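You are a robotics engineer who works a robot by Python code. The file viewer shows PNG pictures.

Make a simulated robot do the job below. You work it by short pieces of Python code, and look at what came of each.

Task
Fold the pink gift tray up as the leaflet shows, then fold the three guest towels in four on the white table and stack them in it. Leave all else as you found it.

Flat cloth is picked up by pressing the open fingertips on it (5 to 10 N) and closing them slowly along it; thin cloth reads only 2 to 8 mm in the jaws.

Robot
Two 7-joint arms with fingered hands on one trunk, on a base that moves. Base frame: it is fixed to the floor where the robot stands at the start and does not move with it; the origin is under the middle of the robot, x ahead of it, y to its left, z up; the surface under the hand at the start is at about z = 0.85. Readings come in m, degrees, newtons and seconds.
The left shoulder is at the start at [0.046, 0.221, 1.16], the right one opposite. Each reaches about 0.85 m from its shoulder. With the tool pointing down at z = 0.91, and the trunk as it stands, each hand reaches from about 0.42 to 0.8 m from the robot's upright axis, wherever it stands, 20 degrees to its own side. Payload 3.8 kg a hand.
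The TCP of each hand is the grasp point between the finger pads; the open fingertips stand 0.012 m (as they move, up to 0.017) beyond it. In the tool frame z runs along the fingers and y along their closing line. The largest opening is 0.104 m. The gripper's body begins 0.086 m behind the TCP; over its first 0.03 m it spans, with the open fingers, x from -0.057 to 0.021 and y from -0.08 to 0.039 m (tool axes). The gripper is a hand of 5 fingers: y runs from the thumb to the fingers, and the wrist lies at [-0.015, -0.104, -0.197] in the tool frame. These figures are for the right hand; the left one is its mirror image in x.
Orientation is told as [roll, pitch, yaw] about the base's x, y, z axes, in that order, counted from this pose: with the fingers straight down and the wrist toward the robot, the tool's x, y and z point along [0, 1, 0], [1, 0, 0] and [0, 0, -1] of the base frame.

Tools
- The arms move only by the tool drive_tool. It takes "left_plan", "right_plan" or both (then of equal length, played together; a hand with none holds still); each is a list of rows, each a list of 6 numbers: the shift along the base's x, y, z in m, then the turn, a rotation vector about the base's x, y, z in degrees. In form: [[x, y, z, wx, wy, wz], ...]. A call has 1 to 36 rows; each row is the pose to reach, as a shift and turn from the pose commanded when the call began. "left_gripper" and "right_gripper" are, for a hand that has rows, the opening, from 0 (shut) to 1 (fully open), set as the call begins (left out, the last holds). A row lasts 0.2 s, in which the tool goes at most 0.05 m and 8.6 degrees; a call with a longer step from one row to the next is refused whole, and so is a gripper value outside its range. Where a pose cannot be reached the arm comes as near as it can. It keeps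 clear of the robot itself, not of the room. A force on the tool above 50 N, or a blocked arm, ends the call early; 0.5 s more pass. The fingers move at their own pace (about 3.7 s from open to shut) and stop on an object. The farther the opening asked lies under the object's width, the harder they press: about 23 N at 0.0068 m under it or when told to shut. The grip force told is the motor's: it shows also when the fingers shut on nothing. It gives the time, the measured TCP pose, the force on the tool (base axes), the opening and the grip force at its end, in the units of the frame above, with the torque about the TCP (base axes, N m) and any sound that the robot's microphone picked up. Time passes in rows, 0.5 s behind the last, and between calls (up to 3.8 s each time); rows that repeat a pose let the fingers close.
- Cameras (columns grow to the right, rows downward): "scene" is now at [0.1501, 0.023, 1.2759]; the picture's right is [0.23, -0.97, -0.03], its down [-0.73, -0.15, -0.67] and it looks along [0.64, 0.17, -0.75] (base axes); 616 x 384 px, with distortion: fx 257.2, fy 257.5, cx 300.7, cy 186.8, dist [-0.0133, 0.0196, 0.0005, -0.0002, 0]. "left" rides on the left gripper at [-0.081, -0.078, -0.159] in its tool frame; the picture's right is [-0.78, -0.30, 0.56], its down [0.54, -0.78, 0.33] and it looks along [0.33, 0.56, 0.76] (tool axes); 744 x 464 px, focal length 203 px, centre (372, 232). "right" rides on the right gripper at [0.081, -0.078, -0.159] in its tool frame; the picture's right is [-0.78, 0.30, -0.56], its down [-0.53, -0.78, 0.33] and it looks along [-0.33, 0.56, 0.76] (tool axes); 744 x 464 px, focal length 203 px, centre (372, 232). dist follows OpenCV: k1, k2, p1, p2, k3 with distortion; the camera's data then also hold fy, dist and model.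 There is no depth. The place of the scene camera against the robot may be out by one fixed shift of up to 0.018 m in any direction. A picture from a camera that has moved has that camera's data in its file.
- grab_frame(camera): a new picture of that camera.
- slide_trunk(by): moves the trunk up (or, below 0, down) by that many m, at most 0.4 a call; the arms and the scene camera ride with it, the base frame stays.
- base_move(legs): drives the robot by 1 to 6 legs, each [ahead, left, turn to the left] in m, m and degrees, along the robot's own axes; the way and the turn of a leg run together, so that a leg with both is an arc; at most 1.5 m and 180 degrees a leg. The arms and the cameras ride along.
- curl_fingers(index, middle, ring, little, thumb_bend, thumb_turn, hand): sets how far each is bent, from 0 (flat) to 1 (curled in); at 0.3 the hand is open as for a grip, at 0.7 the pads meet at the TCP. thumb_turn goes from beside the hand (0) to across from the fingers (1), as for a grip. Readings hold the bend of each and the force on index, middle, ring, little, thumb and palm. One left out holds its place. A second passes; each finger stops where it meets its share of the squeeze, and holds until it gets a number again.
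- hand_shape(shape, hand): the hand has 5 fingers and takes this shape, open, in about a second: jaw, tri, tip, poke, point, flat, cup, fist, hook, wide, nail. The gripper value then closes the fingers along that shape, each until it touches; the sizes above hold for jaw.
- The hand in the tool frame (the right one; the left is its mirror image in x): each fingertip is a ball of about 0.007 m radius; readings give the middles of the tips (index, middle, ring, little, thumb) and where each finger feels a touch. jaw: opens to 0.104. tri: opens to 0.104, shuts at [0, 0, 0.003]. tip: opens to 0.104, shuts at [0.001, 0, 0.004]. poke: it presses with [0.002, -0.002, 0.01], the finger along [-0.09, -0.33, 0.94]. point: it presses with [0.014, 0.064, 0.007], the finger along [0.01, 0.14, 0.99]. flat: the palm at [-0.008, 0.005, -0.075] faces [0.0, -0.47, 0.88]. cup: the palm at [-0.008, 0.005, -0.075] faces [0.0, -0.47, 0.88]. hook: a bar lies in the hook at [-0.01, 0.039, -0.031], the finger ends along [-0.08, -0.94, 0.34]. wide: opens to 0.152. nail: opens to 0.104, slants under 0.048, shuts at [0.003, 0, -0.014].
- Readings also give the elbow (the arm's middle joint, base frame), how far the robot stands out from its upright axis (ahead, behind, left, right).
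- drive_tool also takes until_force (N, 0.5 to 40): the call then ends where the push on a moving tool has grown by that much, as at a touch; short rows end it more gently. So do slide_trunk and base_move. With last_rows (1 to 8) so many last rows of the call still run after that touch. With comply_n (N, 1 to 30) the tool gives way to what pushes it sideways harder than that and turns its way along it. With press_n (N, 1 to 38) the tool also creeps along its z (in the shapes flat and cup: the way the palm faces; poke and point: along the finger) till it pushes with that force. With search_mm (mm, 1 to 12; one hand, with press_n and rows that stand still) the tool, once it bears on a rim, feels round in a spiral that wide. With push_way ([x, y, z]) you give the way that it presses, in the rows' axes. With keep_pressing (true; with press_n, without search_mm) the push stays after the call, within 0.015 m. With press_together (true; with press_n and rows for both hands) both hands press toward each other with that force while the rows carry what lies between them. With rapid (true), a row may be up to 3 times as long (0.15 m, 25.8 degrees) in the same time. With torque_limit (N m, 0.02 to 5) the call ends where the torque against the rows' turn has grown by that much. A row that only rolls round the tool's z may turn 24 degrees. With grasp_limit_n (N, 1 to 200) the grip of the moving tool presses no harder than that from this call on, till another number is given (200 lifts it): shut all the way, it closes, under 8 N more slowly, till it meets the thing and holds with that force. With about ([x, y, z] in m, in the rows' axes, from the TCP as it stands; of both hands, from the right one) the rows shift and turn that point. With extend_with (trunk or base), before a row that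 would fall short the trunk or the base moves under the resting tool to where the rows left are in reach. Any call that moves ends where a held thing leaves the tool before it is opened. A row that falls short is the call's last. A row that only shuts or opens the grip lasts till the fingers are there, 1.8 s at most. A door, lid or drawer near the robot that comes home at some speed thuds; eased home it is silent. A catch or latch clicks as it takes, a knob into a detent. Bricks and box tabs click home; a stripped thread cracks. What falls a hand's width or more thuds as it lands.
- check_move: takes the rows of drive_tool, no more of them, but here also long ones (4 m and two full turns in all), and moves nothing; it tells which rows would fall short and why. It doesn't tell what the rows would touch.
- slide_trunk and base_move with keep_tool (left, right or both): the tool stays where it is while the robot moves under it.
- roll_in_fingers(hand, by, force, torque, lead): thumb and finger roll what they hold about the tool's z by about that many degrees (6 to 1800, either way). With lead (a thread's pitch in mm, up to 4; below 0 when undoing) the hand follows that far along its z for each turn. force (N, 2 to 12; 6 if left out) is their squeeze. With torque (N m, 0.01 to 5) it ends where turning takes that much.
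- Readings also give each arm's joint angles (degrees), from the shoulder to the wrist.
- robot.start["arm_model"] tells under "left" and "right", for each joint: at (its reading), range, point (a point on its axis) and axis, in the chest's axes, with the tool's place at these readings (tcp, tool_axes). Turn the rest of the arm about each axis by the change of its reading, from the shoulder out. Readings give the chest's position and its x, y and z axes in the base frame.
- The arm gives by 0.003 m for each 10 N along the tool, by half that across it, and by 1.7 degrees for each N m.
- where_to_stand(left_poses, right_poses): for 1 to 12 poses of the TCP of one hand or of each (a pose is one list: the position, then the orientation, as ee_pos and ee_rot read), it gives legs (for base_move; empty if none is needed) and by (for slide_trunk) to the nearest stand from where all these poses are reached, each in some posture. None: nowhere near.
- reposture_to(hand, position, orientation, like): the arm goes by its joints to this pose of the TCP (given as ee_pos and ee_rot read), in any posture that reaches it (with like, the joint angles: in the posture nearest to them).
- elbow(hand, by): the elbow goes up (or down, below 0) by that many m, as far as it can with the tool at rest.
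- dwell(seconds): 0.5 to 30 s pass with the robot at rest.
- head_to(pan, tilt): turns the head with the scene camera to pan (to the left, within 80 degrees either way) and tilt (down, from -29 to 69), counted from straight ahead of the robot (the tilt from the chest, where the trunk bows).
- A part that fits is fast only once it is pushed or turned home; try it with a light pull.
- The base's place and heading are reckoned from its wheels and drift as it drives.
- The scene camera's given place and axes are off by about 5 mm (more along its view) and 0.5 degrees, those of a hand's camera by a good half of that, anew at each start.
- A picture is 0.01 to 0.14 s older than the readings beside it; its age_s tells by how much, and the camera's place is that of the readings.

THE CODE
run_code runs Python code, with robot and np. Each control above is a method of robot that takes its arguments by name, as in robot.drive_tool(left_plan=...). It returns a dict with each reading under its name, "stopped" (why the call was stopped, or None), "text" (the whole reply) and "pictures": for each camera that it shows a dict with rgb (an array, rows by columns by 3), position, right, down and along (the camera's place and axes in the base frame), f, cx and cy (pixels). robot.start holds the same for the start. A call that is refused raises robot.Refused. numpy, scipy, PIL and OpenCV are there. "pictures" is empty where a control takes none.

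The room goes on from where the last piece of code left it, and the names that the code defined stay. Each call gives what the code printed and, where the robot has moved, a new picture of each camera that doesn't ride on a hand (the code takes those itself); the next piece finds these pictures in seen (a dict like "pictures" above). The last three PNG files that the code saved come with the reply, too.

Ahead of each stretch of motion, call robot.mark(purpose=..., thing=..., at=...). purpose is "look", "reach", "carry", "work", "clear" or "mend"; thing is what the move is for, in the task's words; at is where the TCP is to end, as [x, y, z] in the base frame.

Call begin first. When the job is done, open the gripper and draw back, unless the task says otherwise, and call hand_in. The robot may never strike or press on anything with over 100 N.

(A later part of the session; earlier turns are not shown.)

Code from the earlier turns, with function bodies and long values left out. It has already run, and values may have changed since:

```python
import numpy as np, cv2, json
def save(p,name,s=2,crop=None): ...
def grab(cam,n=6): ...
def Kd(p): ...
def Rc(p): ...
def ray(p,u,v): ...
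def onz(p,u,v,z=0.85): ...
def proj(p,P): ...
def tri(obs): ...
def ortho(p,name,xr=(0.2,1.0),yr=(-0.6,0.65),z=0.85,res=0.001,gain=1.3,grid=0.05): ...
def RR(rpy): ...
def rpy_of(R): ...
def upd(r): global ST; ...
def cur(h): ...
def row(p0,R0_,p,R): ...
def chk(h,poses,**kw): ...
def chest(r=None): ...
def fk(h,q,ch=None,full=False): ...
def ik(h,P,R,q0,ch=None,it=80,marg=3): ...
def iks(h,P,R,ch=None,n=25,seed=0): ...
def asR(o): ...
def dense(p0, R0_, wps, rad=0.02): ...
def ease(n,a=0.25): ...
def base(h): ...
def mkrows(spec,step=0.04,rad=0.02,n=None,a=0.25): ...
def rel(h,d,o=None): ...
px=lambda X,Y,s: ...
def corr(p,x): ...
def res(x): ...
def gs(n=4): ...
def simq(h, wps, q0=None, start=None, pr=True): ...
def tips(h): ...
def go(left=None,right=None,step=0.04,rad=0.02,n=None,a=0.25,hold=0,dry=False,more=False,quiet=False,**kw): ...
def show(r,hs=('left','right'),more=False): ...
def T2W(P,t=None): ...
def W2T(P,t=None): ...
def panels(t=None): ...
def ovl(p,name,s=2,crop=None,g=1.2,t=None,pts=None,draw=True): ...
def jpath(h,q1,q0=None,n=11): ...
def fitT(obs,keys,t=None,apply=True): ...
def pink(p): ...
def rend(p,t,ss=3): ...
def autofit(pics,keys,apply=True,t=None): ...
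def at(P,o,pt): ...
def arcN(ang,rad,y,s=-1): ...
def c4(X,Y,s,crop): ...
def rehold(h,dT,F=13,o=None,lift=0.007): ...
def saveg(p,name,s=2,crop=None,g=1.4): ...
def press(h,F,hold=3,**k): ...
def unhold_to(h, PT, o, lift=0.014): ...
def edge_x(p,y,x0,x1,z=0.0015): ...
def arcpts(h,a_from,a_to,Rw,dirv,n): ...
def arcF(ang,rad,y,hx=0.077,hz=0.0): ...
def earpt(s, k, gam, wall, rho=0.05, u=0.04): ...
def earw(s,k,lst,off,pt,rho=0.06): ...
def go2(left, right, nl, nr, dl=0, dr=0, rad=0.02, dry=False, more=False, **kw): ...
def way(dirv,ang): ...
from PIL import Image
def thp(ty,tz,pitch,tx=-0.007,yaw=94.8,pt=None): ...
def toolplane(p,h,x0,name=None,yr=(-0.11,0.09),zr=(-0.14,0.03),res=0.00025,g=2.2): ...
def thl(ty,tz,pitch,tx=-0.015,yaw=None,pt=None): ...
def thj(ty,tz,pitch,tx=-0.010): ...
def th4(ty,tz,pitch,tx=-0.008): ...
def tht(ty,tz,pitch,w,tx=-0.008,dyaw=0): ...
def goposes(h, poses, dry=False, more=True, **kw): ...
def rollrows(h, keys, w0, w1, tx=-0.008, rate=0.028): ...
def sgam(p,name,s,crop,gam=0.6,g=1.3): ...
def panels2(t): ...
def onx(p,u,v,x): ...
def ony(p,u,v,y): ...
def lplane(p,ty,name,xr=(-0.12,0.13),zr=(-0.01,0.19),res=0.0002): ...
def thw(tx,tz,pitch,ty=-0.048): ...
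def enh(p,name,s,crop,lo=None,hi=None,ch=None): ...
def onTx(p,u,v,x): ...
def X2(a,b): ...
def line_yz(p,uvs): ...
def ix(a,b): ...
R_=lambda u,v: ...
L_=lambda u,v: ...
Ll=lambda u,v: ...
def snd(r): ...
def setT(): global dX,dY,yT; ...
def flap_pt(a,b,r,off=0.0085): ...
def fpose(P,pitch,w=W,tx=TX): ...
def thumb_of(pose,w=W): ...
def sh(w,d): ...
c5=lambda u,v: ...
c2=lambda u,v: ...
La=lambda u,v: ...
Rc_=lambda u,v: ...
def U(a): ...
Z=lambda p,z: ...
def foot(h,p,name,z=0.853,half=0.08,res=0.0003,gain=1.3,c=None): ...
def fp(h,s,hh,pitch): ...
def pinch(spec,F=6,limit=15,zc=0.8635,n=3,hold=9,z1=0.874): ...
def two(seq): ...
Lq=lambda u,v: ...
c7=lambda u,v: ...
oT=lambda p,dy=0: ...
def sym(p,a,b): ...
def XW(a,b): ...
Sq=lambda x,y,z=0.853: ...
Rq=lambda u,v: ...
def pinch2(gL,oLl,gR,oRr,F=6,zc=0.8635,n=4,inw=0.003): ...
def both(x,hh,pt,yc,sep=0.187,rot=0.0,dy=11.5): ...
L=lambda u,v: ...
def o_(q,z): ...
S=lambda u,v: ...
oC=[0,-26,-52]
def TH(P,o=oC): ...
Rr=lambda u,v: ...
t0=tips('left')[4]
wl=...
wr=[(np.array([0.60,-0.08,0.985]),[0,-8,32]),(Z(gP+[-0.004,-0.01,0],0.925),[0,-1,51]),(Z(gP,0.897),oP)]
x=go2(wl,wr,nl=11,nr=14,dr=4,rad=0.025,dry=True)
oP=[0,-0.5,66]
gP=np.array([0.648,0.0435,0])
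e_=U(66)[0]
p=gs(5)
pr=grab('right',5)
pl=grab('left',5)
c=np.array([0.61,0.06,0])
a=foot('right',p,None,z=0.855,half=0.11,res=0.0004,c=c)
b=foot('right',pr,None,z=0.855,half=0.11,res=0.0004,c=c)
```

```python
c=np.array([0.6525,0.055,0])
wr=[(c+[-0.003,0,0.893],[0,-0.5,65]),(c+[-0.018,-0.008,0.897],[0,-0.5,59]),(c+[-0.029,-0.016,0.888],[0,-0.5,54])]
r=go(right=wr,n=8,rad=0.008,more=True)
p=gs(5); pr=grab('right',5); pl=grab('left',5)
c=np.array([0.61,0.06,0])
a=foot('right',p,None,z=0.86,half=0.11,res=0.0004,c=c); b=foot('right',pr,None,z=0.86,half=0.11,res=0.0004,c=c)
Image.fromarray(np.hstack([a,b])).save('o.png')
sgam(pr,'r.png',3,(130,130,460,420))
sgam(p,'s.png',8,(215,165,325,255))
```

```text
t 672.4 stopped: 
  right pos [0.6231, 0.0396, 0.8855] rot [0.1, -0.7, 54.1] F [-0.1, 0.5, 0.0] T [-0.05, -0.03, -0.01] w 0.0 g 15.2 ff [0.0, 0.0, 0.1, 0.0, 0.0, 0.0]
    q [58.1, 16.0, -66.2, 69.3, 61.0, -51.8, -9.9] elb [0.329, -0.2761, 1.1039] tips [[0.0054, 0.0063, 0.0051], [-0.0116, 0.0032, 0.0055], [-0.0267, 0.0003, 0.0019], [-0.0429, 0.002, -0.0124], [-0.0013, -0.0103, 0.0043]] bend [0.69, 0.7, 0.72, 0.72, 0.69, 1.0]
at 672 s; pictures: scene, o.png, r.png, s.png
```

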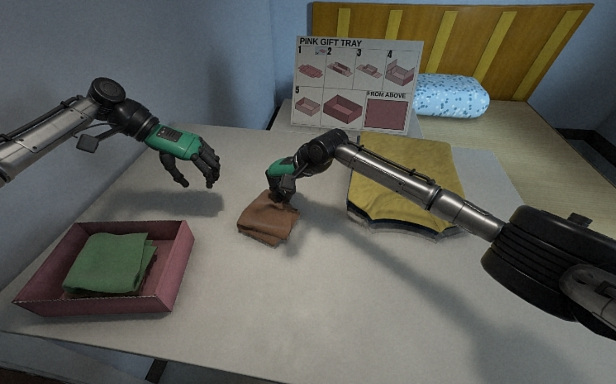

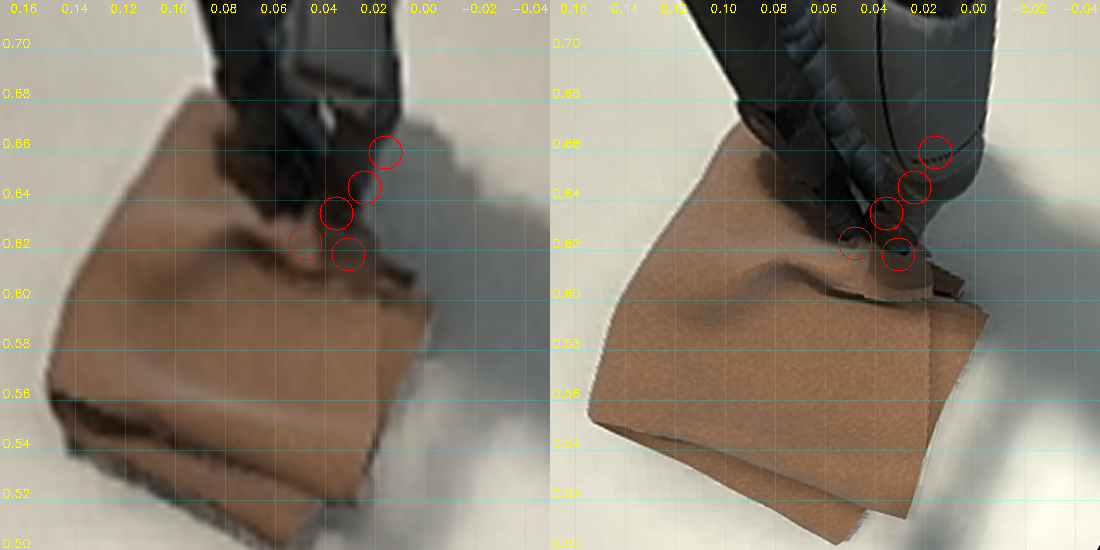

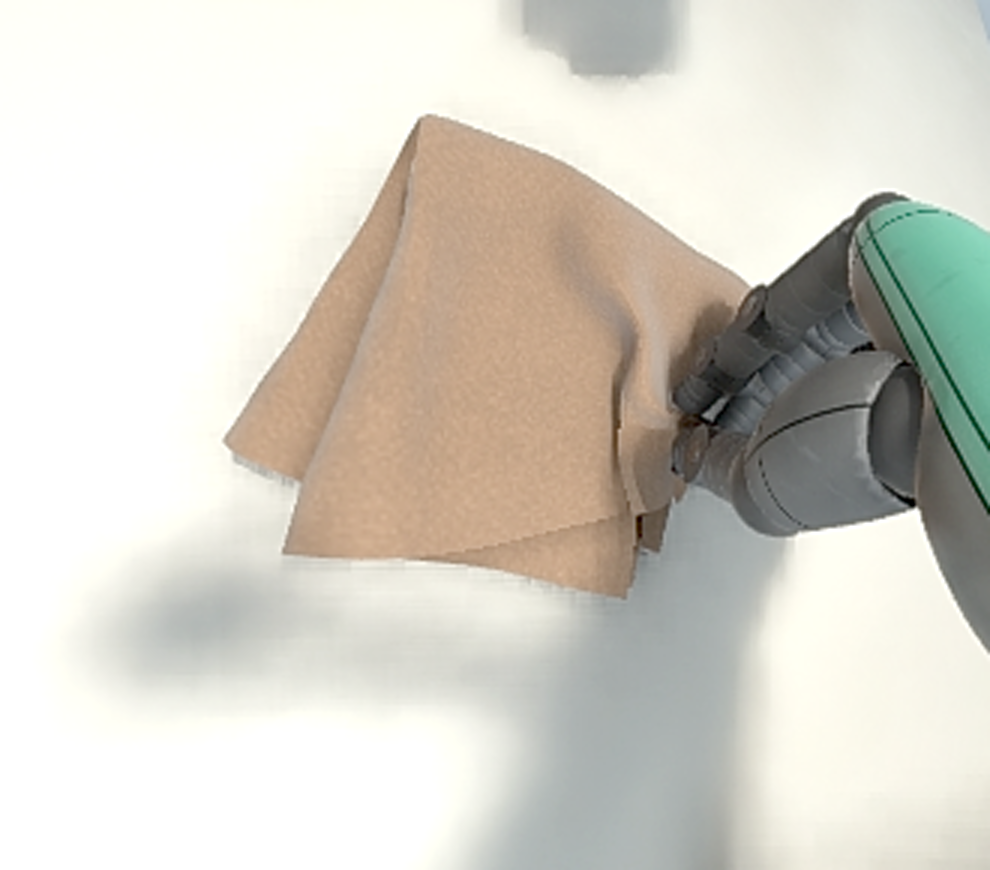

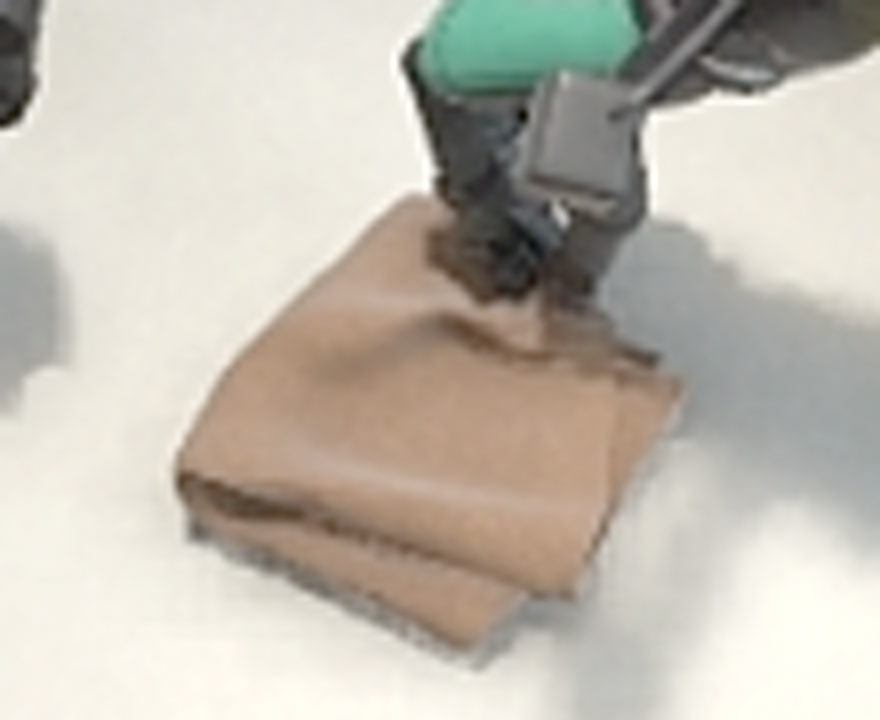

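```python
r=go(right=[(np.array([0.640,0.041,0.884]),[0,-0.5,58])],n=3,quiet=True)
oQ=[0,5,-28]
wr=[(np.array([0.637,0.034,0.886]),[0,-0.5,58]),(np.array([0.63,0.028,0.925]),[0,0,45]),(np.array([0.59,0.02,0.93]),[0,3,5]),(np.array([0.572,0.018,0.905]),oQ)]
wl=[(np.array([0.61,0.30,0.975]),[0,-8,-92])]
r=go(right=[(np.array([0.638,0.036,0.886]),[0,-0.5,58])],n=3,hold=0,right_gripper=0.55,quiet=True)
x=go2(wl,wr[1:],nl=7,nr=15,rad=0.02,dry=True)
if 'every row is in reach' in x['text']:
    r=go2(wl,wr[1:],nl=7,nr=15,rad=0.02,more=True)
p=gs(5); pr=grab('right',5); pl=grab('left',5)
c=np.array([0.60,0.06,0])
a=foot('right',p,None,z=0.866,half=0.11,res=0.0004,c=c); b=foot('right',pr,None,z=0.866,half=0.11,res=0.0004,c=c)
Image.fromarray(np.hstack([a,b])).save('o.png')
sgam(pr,'r.png',3,(130,100,460,420))
sgam(p,'s.png',8,(215,165,325,255))
```

```text
max step 0.013 0.6
max step 0.018 6.8
every row is in reach
left fingertips at the last pose, as now bent (base frame): [[0.604, 0.271, 0.975], [0.621, 0.27, 0.975], [0.637, 0.27, 0.979], [0.653, 0.269, 0.991], [0.612, 0.329, 0.968]]
right fingertips at the last pose, as now bent (base frame): [[0.606, 0.008, 0.896], [0.597, -0.007, 0.896], [0.59, -0.023, 0.9], [0.586, -0.036, 0.911], [0.54, 0.036, 0.903]]
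t 678.0 stopped: 
  left pos [0.6107, 0.3004, 0.9739] rot [0.2, -7.9, -92.4] F [0.3, -0.3, -0.1] T [0.06, 0.04, -0.01] w 0.0437 g 0.0 ff [0.0, 0.0, 0.0, 0.0, 0.0, 0.1]
    q [65.2, 41.5, -50.5, 47.3, 106.4, -92.8, -92.3] elb [0.3029, 0.3969, 1.166] tips [[-0.0054, 0.0286, 0.0037], [0.0099, 0.0287, 0.0041], [0.0263, 0.0291, -0.0006], [0.0423, 0.0312, -0.0116], [-0.0002, -0.0295, 0.0035]] bend [0.53, 0.53, 0.53, 0.53, 0.54, 1.0]
  right pos [0.5721, 0.0193, 0.9023] rot [0.2, 4.8, -27.8] F [-0.2, 0.3, 0.1] T [-0.04, -0.03, -0.02] w 0.0559 g 0.0 ff [0.0, 0.0, 0.0, 0.0, 0.0, 0.0]
    q [53.6, 8.2, -67.1, 82.5, 16.9, -97.1, 86.7] elb [0.32, -0.2362, 1.0819] tips [[0.0058, 0.0354, 0.004], [-0.0113, 0.0364, 0.0039], [-0.0273, 0.0363, 0.0006], [-0.0415, 0.0399, -0.0117], [0.0, -0.0364, 0.0035]] bend [0.48, 0.48, 0.48, 0.48, 0.5, 1.0]
at 678 s; pictures: scene, o.png, r.png, s.png
```

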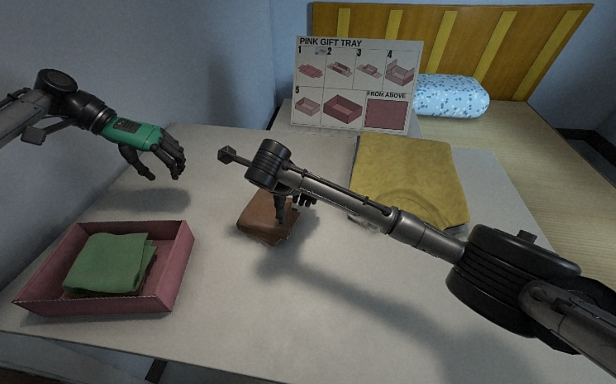

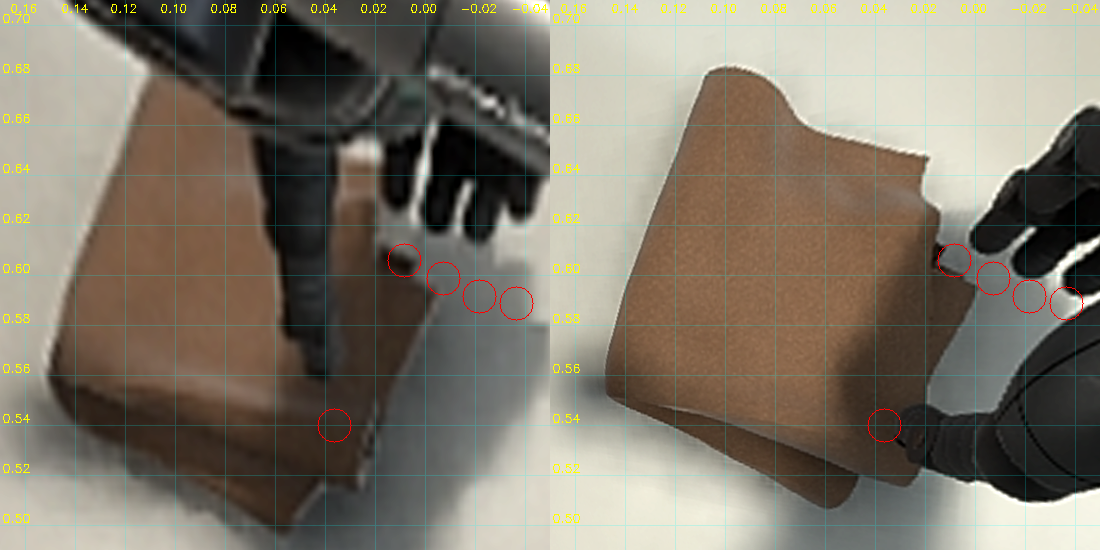

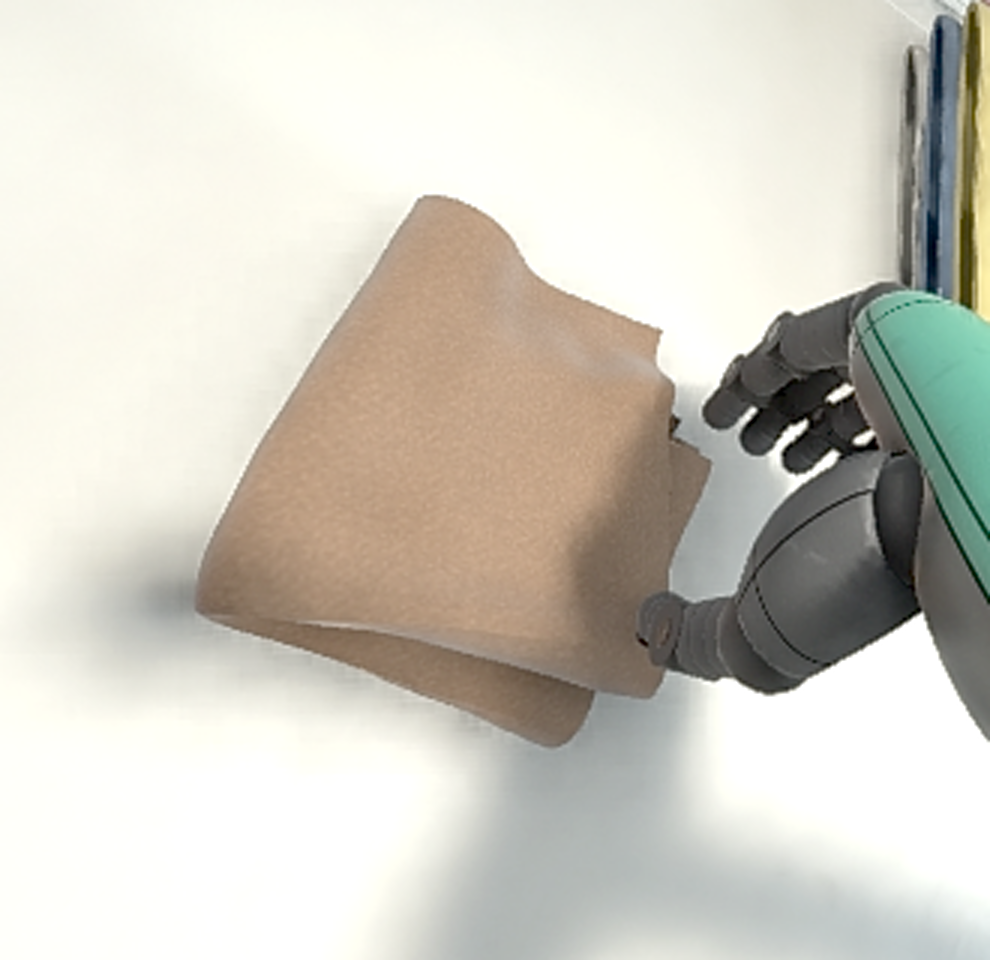

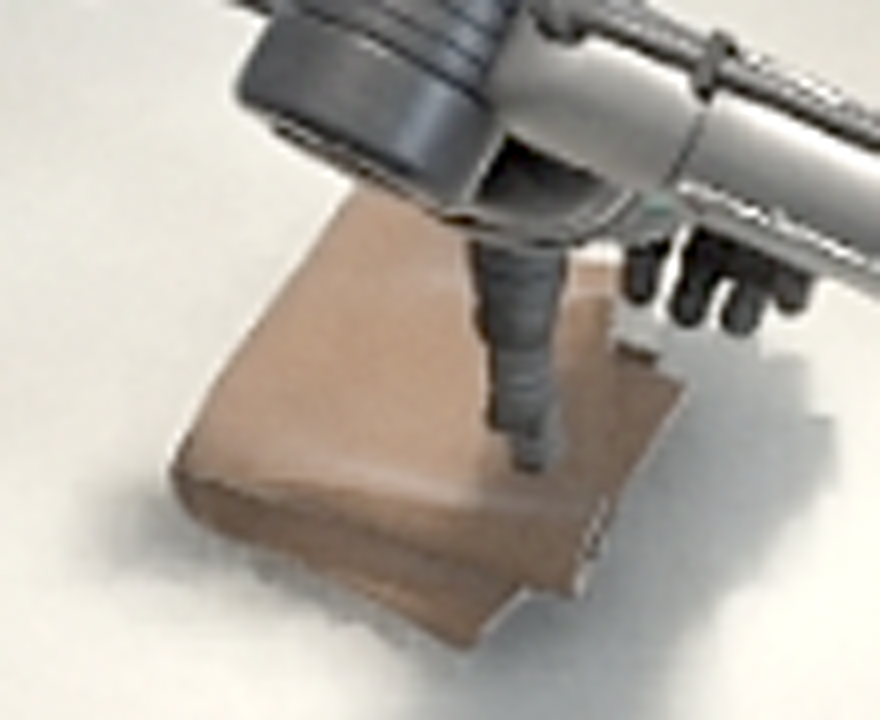

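```python
def IX(P,o,yy): return np.array(P)-asR(o)@np.array([0.0058,yy,0.004])
oQ=[0,7.5,-32]
wr=[(IX([0.592,0.008,0.880],oQ,0.0295),oQ),(IX([0.592,0.008,0.870],oQ,0.0295),oQ)]
x=go(right=wr,n=5,rad=0.004,dry=True)
if 'every row is in reach' in x['text']:
    go(right=wr,n=5,rad=0.004,right_gripper=0.43,quiet=True)
    r=go(right=[rel('right',[0,0,0])],n=1,hold=2,press_n=2.5,push_way=[0,0,-1],more=True)
    print(tips('right').round(4))
    p=gs(5); pr=grab('right',5)
    sgam(pr,'r.png',4,(190,150,430,380))
    sgam(p,'s.png',8,(215,165,325,255))
```

```text
5 rows; every row is in reach
right fingertips at the last pose, as now bent (base frame): [[0.597, 0.006, 0.867], [0.588, -0.009, 0.867], [0.58, -0.023, 0.871], [0.576, -0.038, 0.882], [0.534, 0.038, 0.877]]
t 680.2 stopped: 
  right pos [0.5648, 0.0191, 0.8732] rot [0.0, 7.0, -31.9] F [-0.3, 0.4, 0.8] T [-0.05, -0.06, -0.02] w 0.0447 g 0.1 ff [0.0, 0.1, 0.1, 0.1, 0.1, 0.0]
    q [51.0, 6.8, -66.7, 79.1, 16.1, -96.2, 89.9] elb [0.312, -0.229, 1.071] tips [[0.0066, 0.029, 0.0038], [-0.0107, 0.0291, 0.0038], [-0.0277, 0.0299, 0.0008], [-0.0421, 0.0328, -0.0124], [-0.0003, -0.0294, 0.0032]] bend [0.53, 0.53, 0.52, 0.53, 0.51, 1.0]
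  * left_mean force [0.31, -0.38, -0.2]
  * right_mean force [-0.33, 0.48, 0.57]
[[ 0.5923  0.0097  0.8659]
 [ 0.5833 -0.005   0.8659]
 [ 0.5753 -0.02    0.8688]
 [ 0.5715 -0.0346  0.8815]
 [ 0.5395  0.0345  0.8736]]
at 680 s; pictures: scene, r.png, s.png
```

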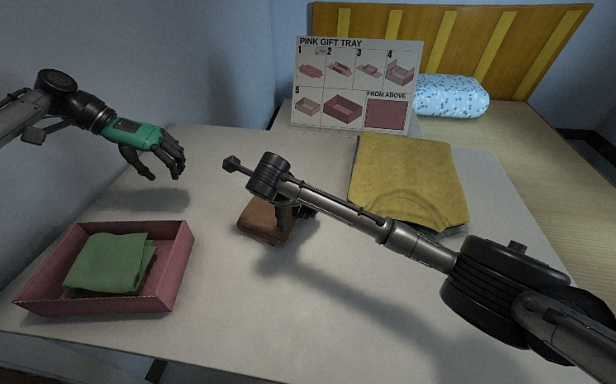

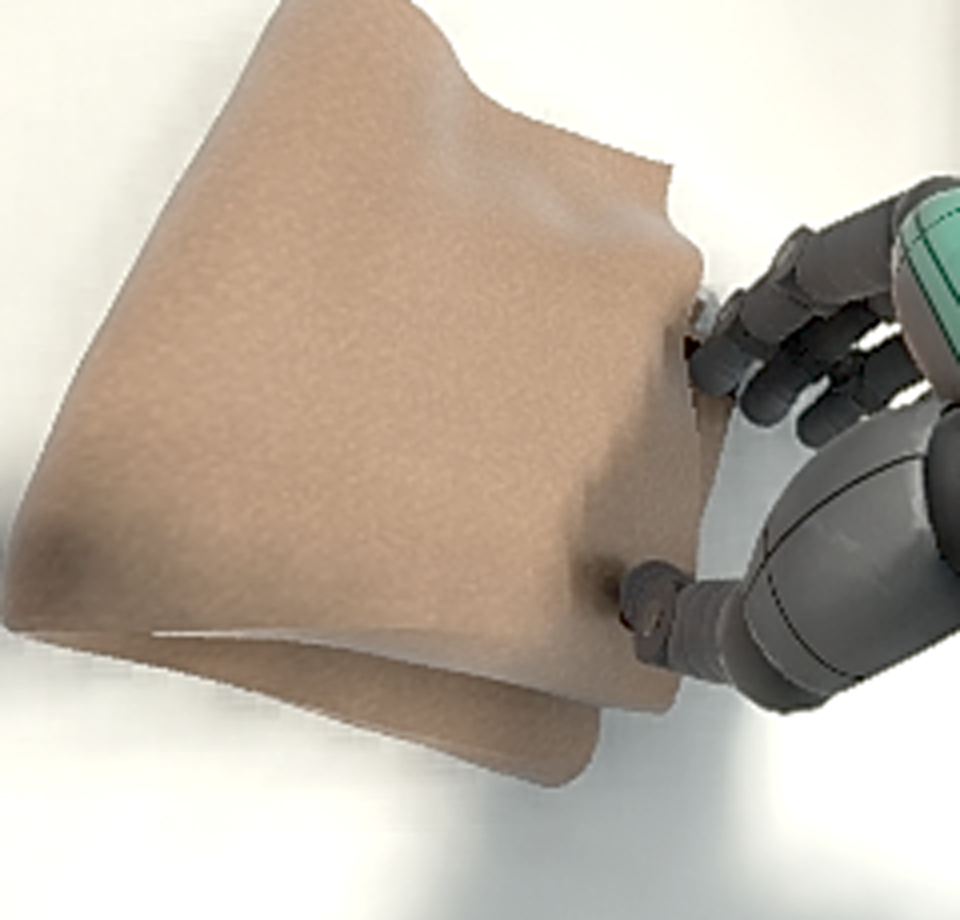

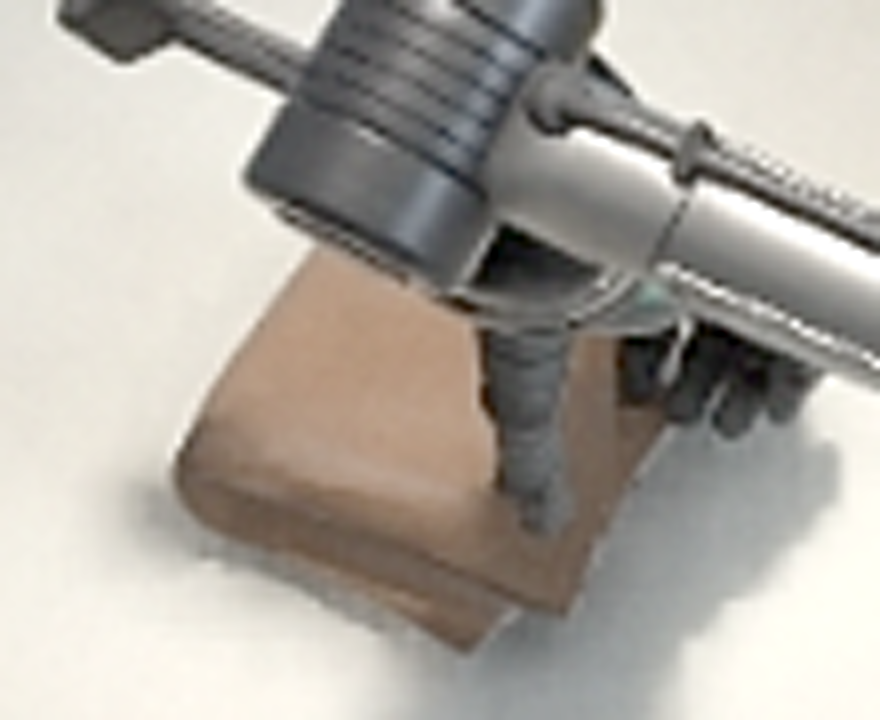

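```python
I0=[0.592,0.0085,0.8645]
o=[0,9.8,-32]
r=go(right=[(IX(I0,o,0.0295),o)],n=2,more=True); print(tips('right').round(4))
ps=[]
for s in np.linspace(0,1,7)[1:]:
    yy=0.0295+0.016*s; o=[0,np.degrees(np.arcsin(0.010/(2*yy))),-32+7.7*s]; ps.append((IX(I0,o,yy),o))
r=goposes('right',ps,right_gripper=0.74); print(tips('right').round(4))
p=gs(5); pr=grab('right',5)
sgam(pr,'r.png',4,(190,150,430,380))
c=np.array([0.59,0.06,0])
a=foot('right',p,None,z=0.866,half=0.11,res=0.0004,c=c); b=foot('right',pr,None,z=0.866,half=0.11,res=0.0004,c=c)
Image.fromarray(np.hstack([a,b])).save('o.png')
```

```text
t 681.1 stopped: 
  right pos [0.565, 0.0195, 0.8739] rot [0.0, 9.4, -31.9] F [-0.5, 0.0, 0.7] T [-0.06, -0.1, -0.02] w 0.045 g 0.1 ff [0.0, 0.0, 0.0, 0.0, 0.0, 0.0]
    q [51.1, 6.6, -65.3, 78.1, 18.0, -96.0, 88.6] elb [0.3121, -0.228, 1.0722] tips [[0.0066, 0.029, 0.0038], [-0.0107, 0.0291, 0.0038], [-0.0277, 0.0299, 0.0008], [-0.0421, 0.0328, -0.0124], [-0.0003, -0.0294, 0.0032]] bend [0.53, 0.53, 0.52, 0.53, 0.51, 1.0]
[[ 0.5923  0.0103  0.8654]
 [ 0.5832 -0.0044  0.8654]
 [ 0.5753 -0.0195  0.8682]
 [ 0.5719 -0.0344  0.8808]
 [ 0.5398  0.0348  0.8755]]
t 682.8 stopped: 
  right pos [0.549, 0.0224, 0.8729] rot [0.2, 5.9, -24.1] F [0.0, 0.2, 0.3] T [-0.06, -0.06, -0.04] w 0.0746 g 0.2 ff [0.0, 0.1, 0.1, 0.1, 0.1, 0.1]
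    q [49.7, 10.0, -68.5, 85.5, 15.7, -94.4, 85.9] elb [0.306, -0.2449, 1.0659] tips [[0.006, 0.0453, 0.0042], [-0.0103, 0.0466, 0.0035], [-0.0279, 0.0452, 0.0003], [-0.0418, 0.0484, -0.0141], [0.0002, -0.0462, 0.003]] bend [0.41, 0.4, 0.41, 0.4, 0.42, 0.99]
[[ 0.5922  0.0097  0.8641]
 [ 0.5868 -0.0058  0.8646]
 [ 0.5786 -0.0214  0.8679]
 [ 0.5772 -0.036   0.8818]
 [ 0.5069  0.0415  0.8747]]
at 683 s; pictures: scene, r.png, o.png
```

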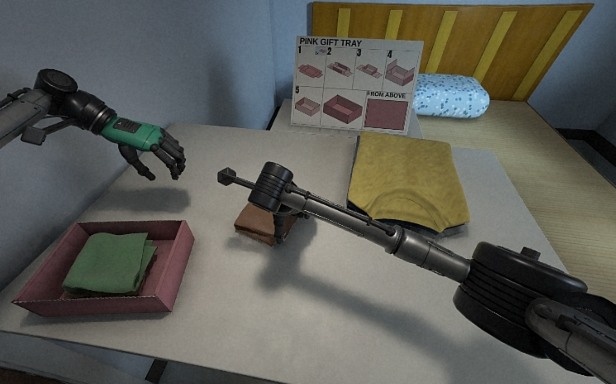

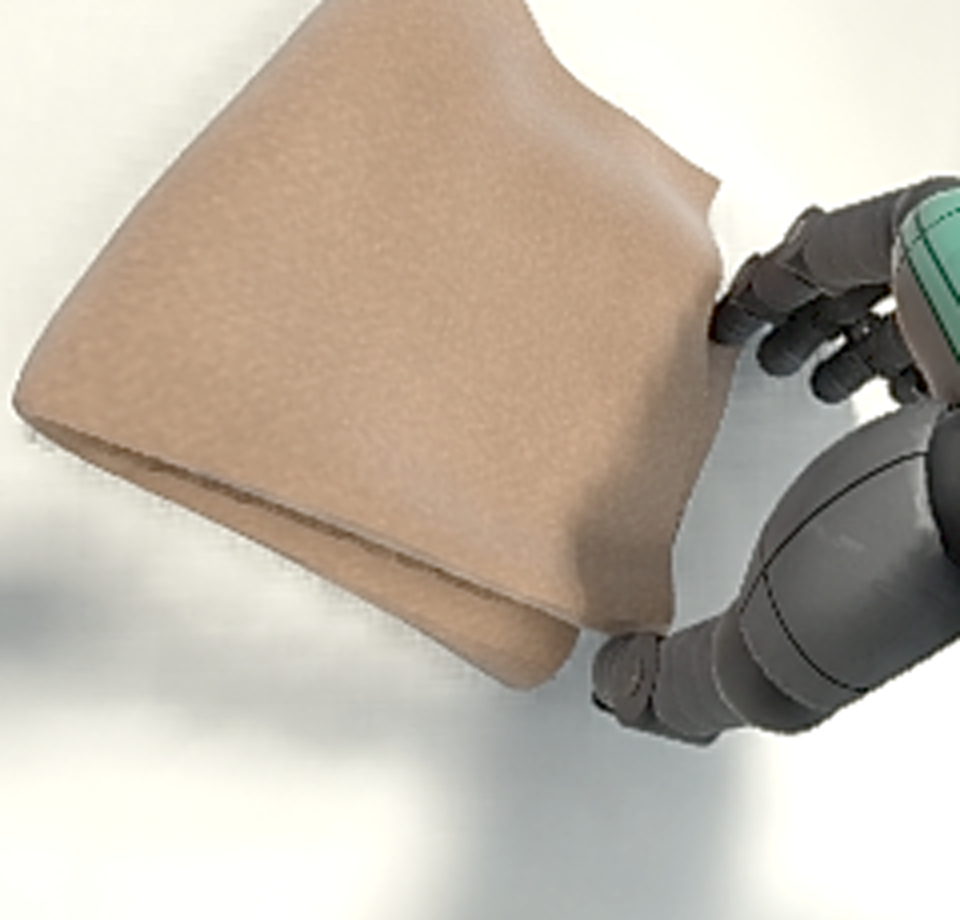

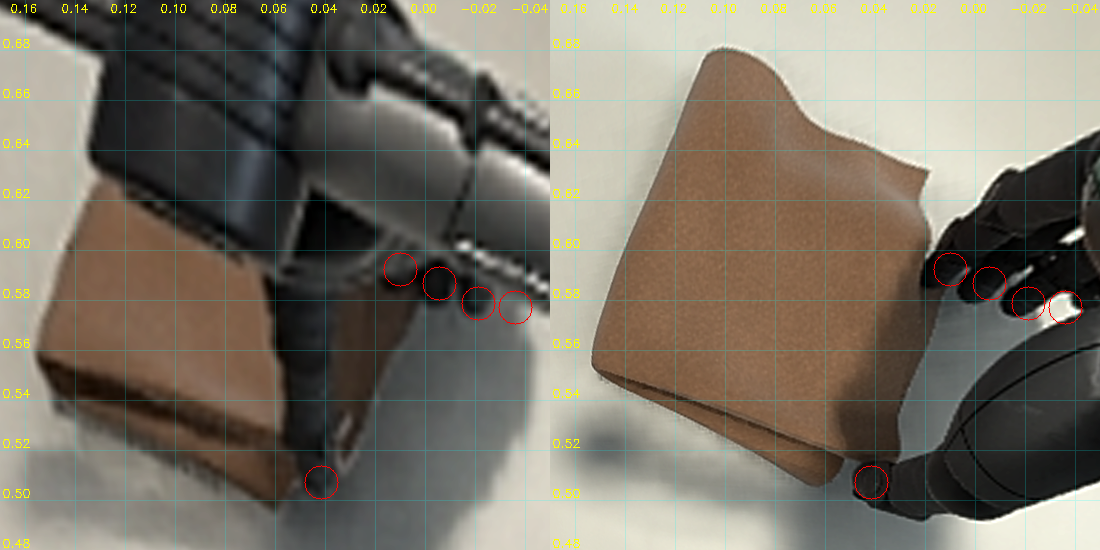

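```python
g=np.array([0.603,0.116,0]); oG=[0,-5,-109]
robot.mark(purpose="reach",thing="folded brown guest towel",at=[0.603,0.116,0.869])
c=cur('right')[0]
wr=[(c+[0,-0.004,0.04],[0,4,-23]),(np.array([0.53,-0.12,0.97]),[0,-5,-8]),(np.array([0.50,-0.28,1.0]),[0,-15,10])]
wl=[(Z(g+[0.005,0.04,0],0.94),[0,-6,-105]),(Z(g,0.905),oG)]
x=go2(wl,wr,nl=11,nr=13,dl=6,rad=0.025,dry=True)
if 'every row is in reach' in x['text']:
    r=go2(wl,wr,nl=11,nr=13,dl=6,rad=0.025,more=True)
    p=gs(5); pr=grab('right',5); pl=grab('left',5)
    c=np.array([0.59,0.08,0])
    a=foot('left',p,None,z=0.864,half=0.11,res=0.0004,c=c); b=foot('left',pl,None,z=0.864,half=0.11,res=0.0004,c=c)
    Image.fromarray(np.hstack([a,b])).save('o.png')
    sgam(pr,'r.png',4,(0,0,260,190))
```

```text
max step 0.021 1.9
max step 0.032 4.0
every row is in reach
left fingertips at the last pose, as now bent (base frame): [[0.589, 0.09, 0.903], [0.605, 0.085, 0.903], [0.62, 0.08, 0.907], [0.635, 0.074, 0.919], [0.614, 0.144, 0.899]]
right fingertips at the last pose, as now bent (base frame): [[0.541, -0.266, 1.007], [0.546, -0.282, 1.008], [0.548, -0.299, 1.012], [0.549, -0.313, 1.026], [0.457, -0.287, 0.985]]
t 686.7 stopped: 
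  left pos [0.603, 0.1161, 0.9039] rot [0.0, -4.8, -108.9] F [0.2, 0.0, -0.2] T [0.01, 0.01, 0.0] w 0.0437 g 0.2 ff [0.0, 0.1, 0.0, 0.0, 0.0, 0.0]
    q [63.9, 21.7, -58.1, 46.2, 99.2, -86.7, -93.4] elb [0.3401, 0.3049, 1.1349] tips [[-0.0054, 0.0286, 0.0037], [0.0099, 0.0287, 0.0041], [0.0263, 0.0291, -0.0006], [0.0423, 0.0312, -0.0116], [-0.0002, -0.0295, 0.0035]] bend [0.53, 0.53, 0.53, 0.53, 0.54, 1.0]
  right pos [0.4996, -0.2794, 0.9999] rot [-0.3, -15.2, 9.9] F [-0.4, 0.4, -0.1] T [-0.04, -0.06, -0.06] w 0.0754 g 0.0 ff [0.1, 0.0, 0.0, 0.0, 0.1, 0.1]
    q [38.0, 92.9, -55.1, 133.9, 30.9, -37.0, 62.3] elb [0.1031, -0.5139, 1.258] tips [[0.006, 0.0453, 0.0042], [-0.0103, 0.0466, 0.0035], [-0.0279, 0.0452, 0.0003], [-0.0418, 0.0484, -0.0141], [0.0002, -0.0462, 0.003]] bend [0.4, 0.4, 0.41, 0.4, 0.42, 0.99]
at 687 s; pictures: scene, o.png, r.png
```

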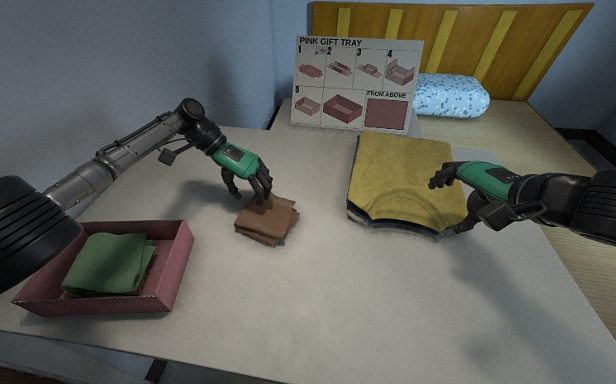

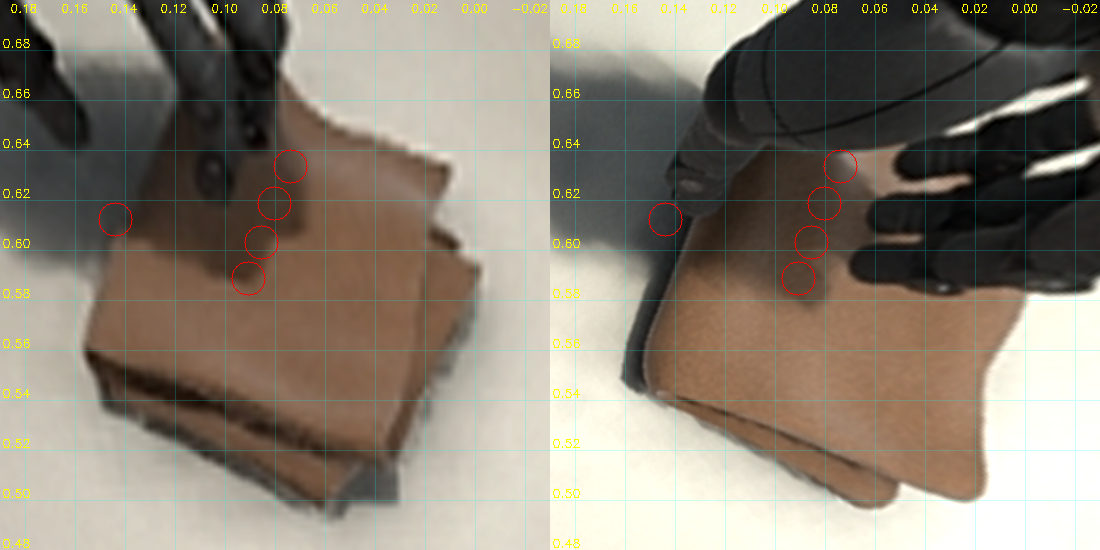

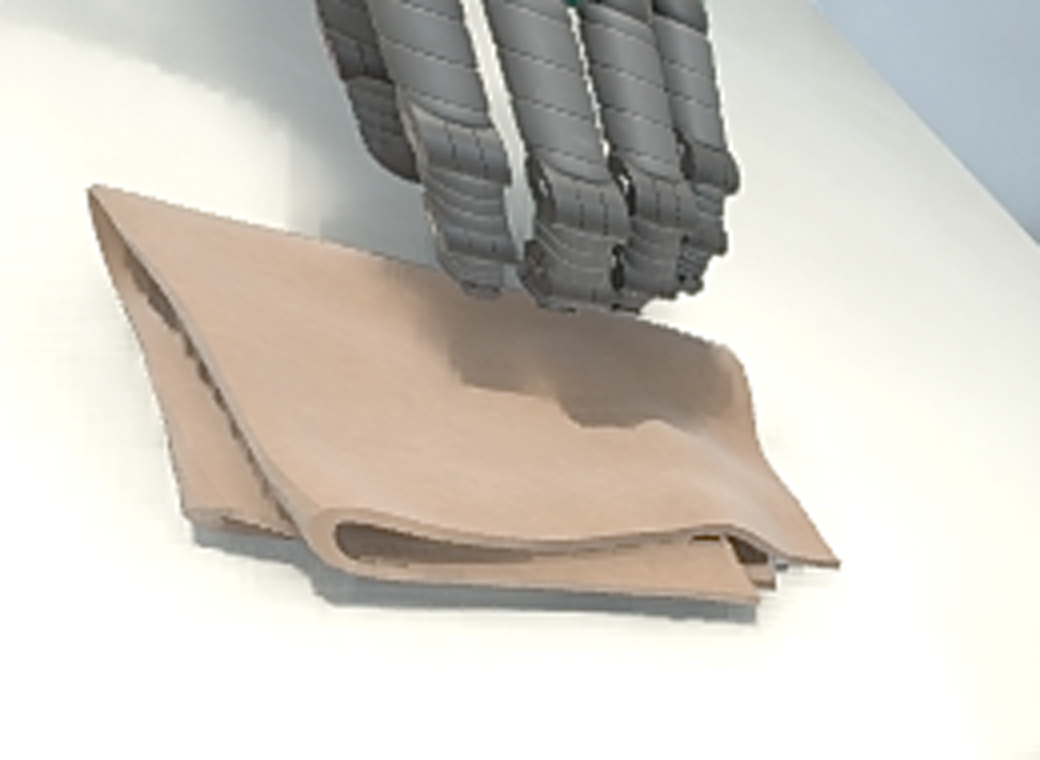

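```python
Rr=lambda u,v:((u+0.5)/4-0.5,(v+0.5)/4-0.5)
for nm,uv,z in [('top',(840,565),0.853),('2nd',(760,599),0.861),('bot',(775,585),0.853),('botloop',(188,518),0.856),('toploop',(322,550),0.865)]:
    print(nm,onz(pr,*Rr(*uv),z).round(3))
sgam(p,'s.png',10,(225,180,315,255))
sgam(pr,'r.png',10,(160,115,230,165))
```

```text
top [0.64  0.002 0.853]
2nd [ 0.595 -0.01   0.861]
bot [0.611 0.    0.853]
botloop [0.504 0.055 0.856]
toploop [0.513 0.031 0.865]
at 687 s; pictures: s.png, r.png
```

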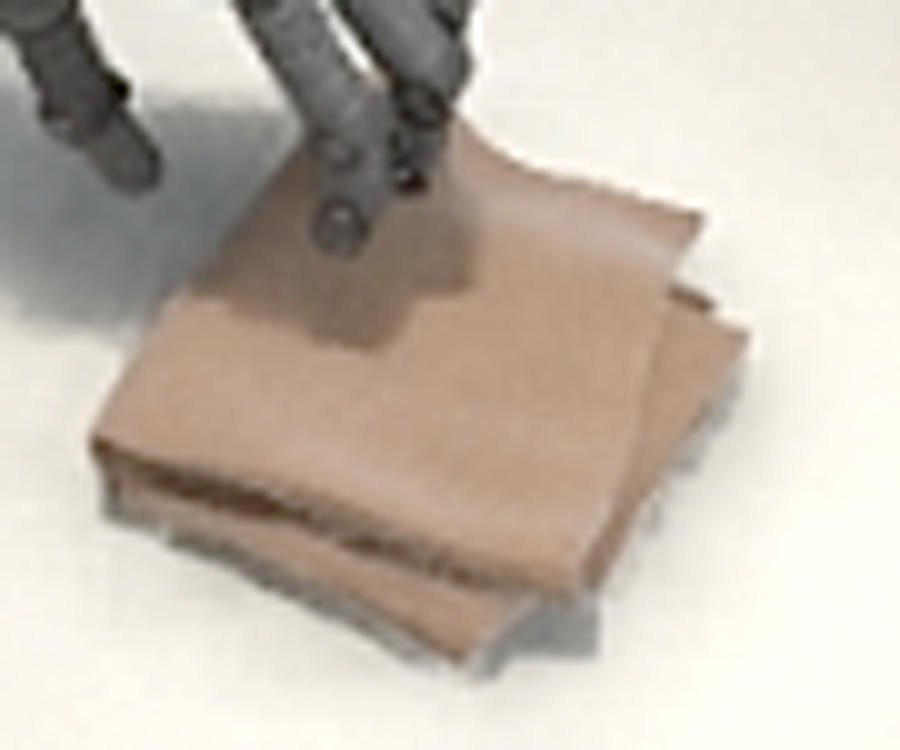

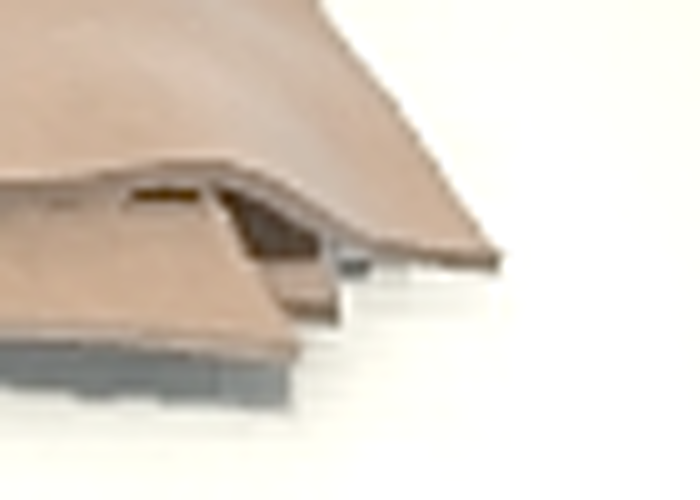

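```python
r=pinch({'left':(g,oG)},F=7,zc=0.869,z1=0.885,n=4,hold=5)
p=gs(3); pr=grab('right',3)
sgam(pr,'r0.png',3,(0,0,260,190))
robot.mark(purpose="carry",thing="folded brown guest towel",at=[float(v) for v in T2W([0.0,0.05,0.08])])
e=T2W([-0.002,-0.045,0.245])
wp=[(np.array([0.598,0.103,0.93]),[0,-5,-108]),(np.array([0.572,0.105,1.035]),[0,-6,-103]),(np.array([0.505,0.205,1.095]),[0,-8,-94]),(e,oT(-10,-2))]
x=go(left=wp,step=0.028,rad=0.04,dry=True)
if 'every row is in reach' in x['text']:
    r=go(left=wp,step=0.028,rad=0.04,more=True)
    p=gs(5); pl=grab('left',5)
    sgam(pl,'l.png',4,(320,210,560,440),gam=0.55)
    sgam(p,'s.png',5,(10,140,210,325))
```

```text
t 688.8 stopped: 
  left pos [0.6037, 0.1154, 0.8693] rot [0.2, -5.2, -108.9] F [0.4, 0.7, 5.2] T [-0.09, 0.06, -0.02] w 0.0413 g 0.0 ff [0.1, 0.0, 0.0, 0.0, 0.0, 0.0]
  * left_mean force [0.63, 0.51, 4.51]
  * right_mean force [-0.3, 0.4, -0.15]
t 691.9 stopped: 
  left pos [0.604, 0.1135, 0.8706] rot [0.5, -5.2, -109.2] F [1.0, -2.1, 7.5] T [-0.07, 0.05, -0.03] w 0.0039 g 15.1 ff [0.0, 0.1, 0.0, 0.1, 0.0, 0.0]
  * left_mean force [0.66, -2.1, 7.75]
  * right_mean force [-0.32, 0.39, -0.17]
18 rows; every row is in reach
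left fingertips at the last pose, as now bent (base frame): [[0.437, 0.299, 1.091], [0.454, 0.299, 1.092], [0.471, 0.306, 1.094], [0.485, 0.308, 1.107], [0.444, 0.321, 1.089]]
t 695.9 stopped: 
  left pos [0.4421, 0.3108, 1.0934] rot [0.0, -9.6, -90.1] F [0.3, -0.3, -0.6] T [0.04, 0.03, -0.05] w 0.0034 g 15.0 ff [0.0, 0.0, 0.0, 0.1, 0.0, 0.0]
    q [41.6, 83.7, -33.6, 102.6, 131.2, -83.0, -74.1] elb [0.136, 0.5098, 1.2348] tips [[-0.0061, 0.0104, 0.0034], [0.0105, 0.0121, 0.0053], [0.027, 0.0048, 0.0018], [0.0432, 0.0049, -0.0116], [0.0025, -0.0109, 0.0034]] bend [0.67, 0.66, 0.7, 0.71, 0.68, 1.0]
at 696 s; pictures: scene, r0.png, l.png, s.png
```

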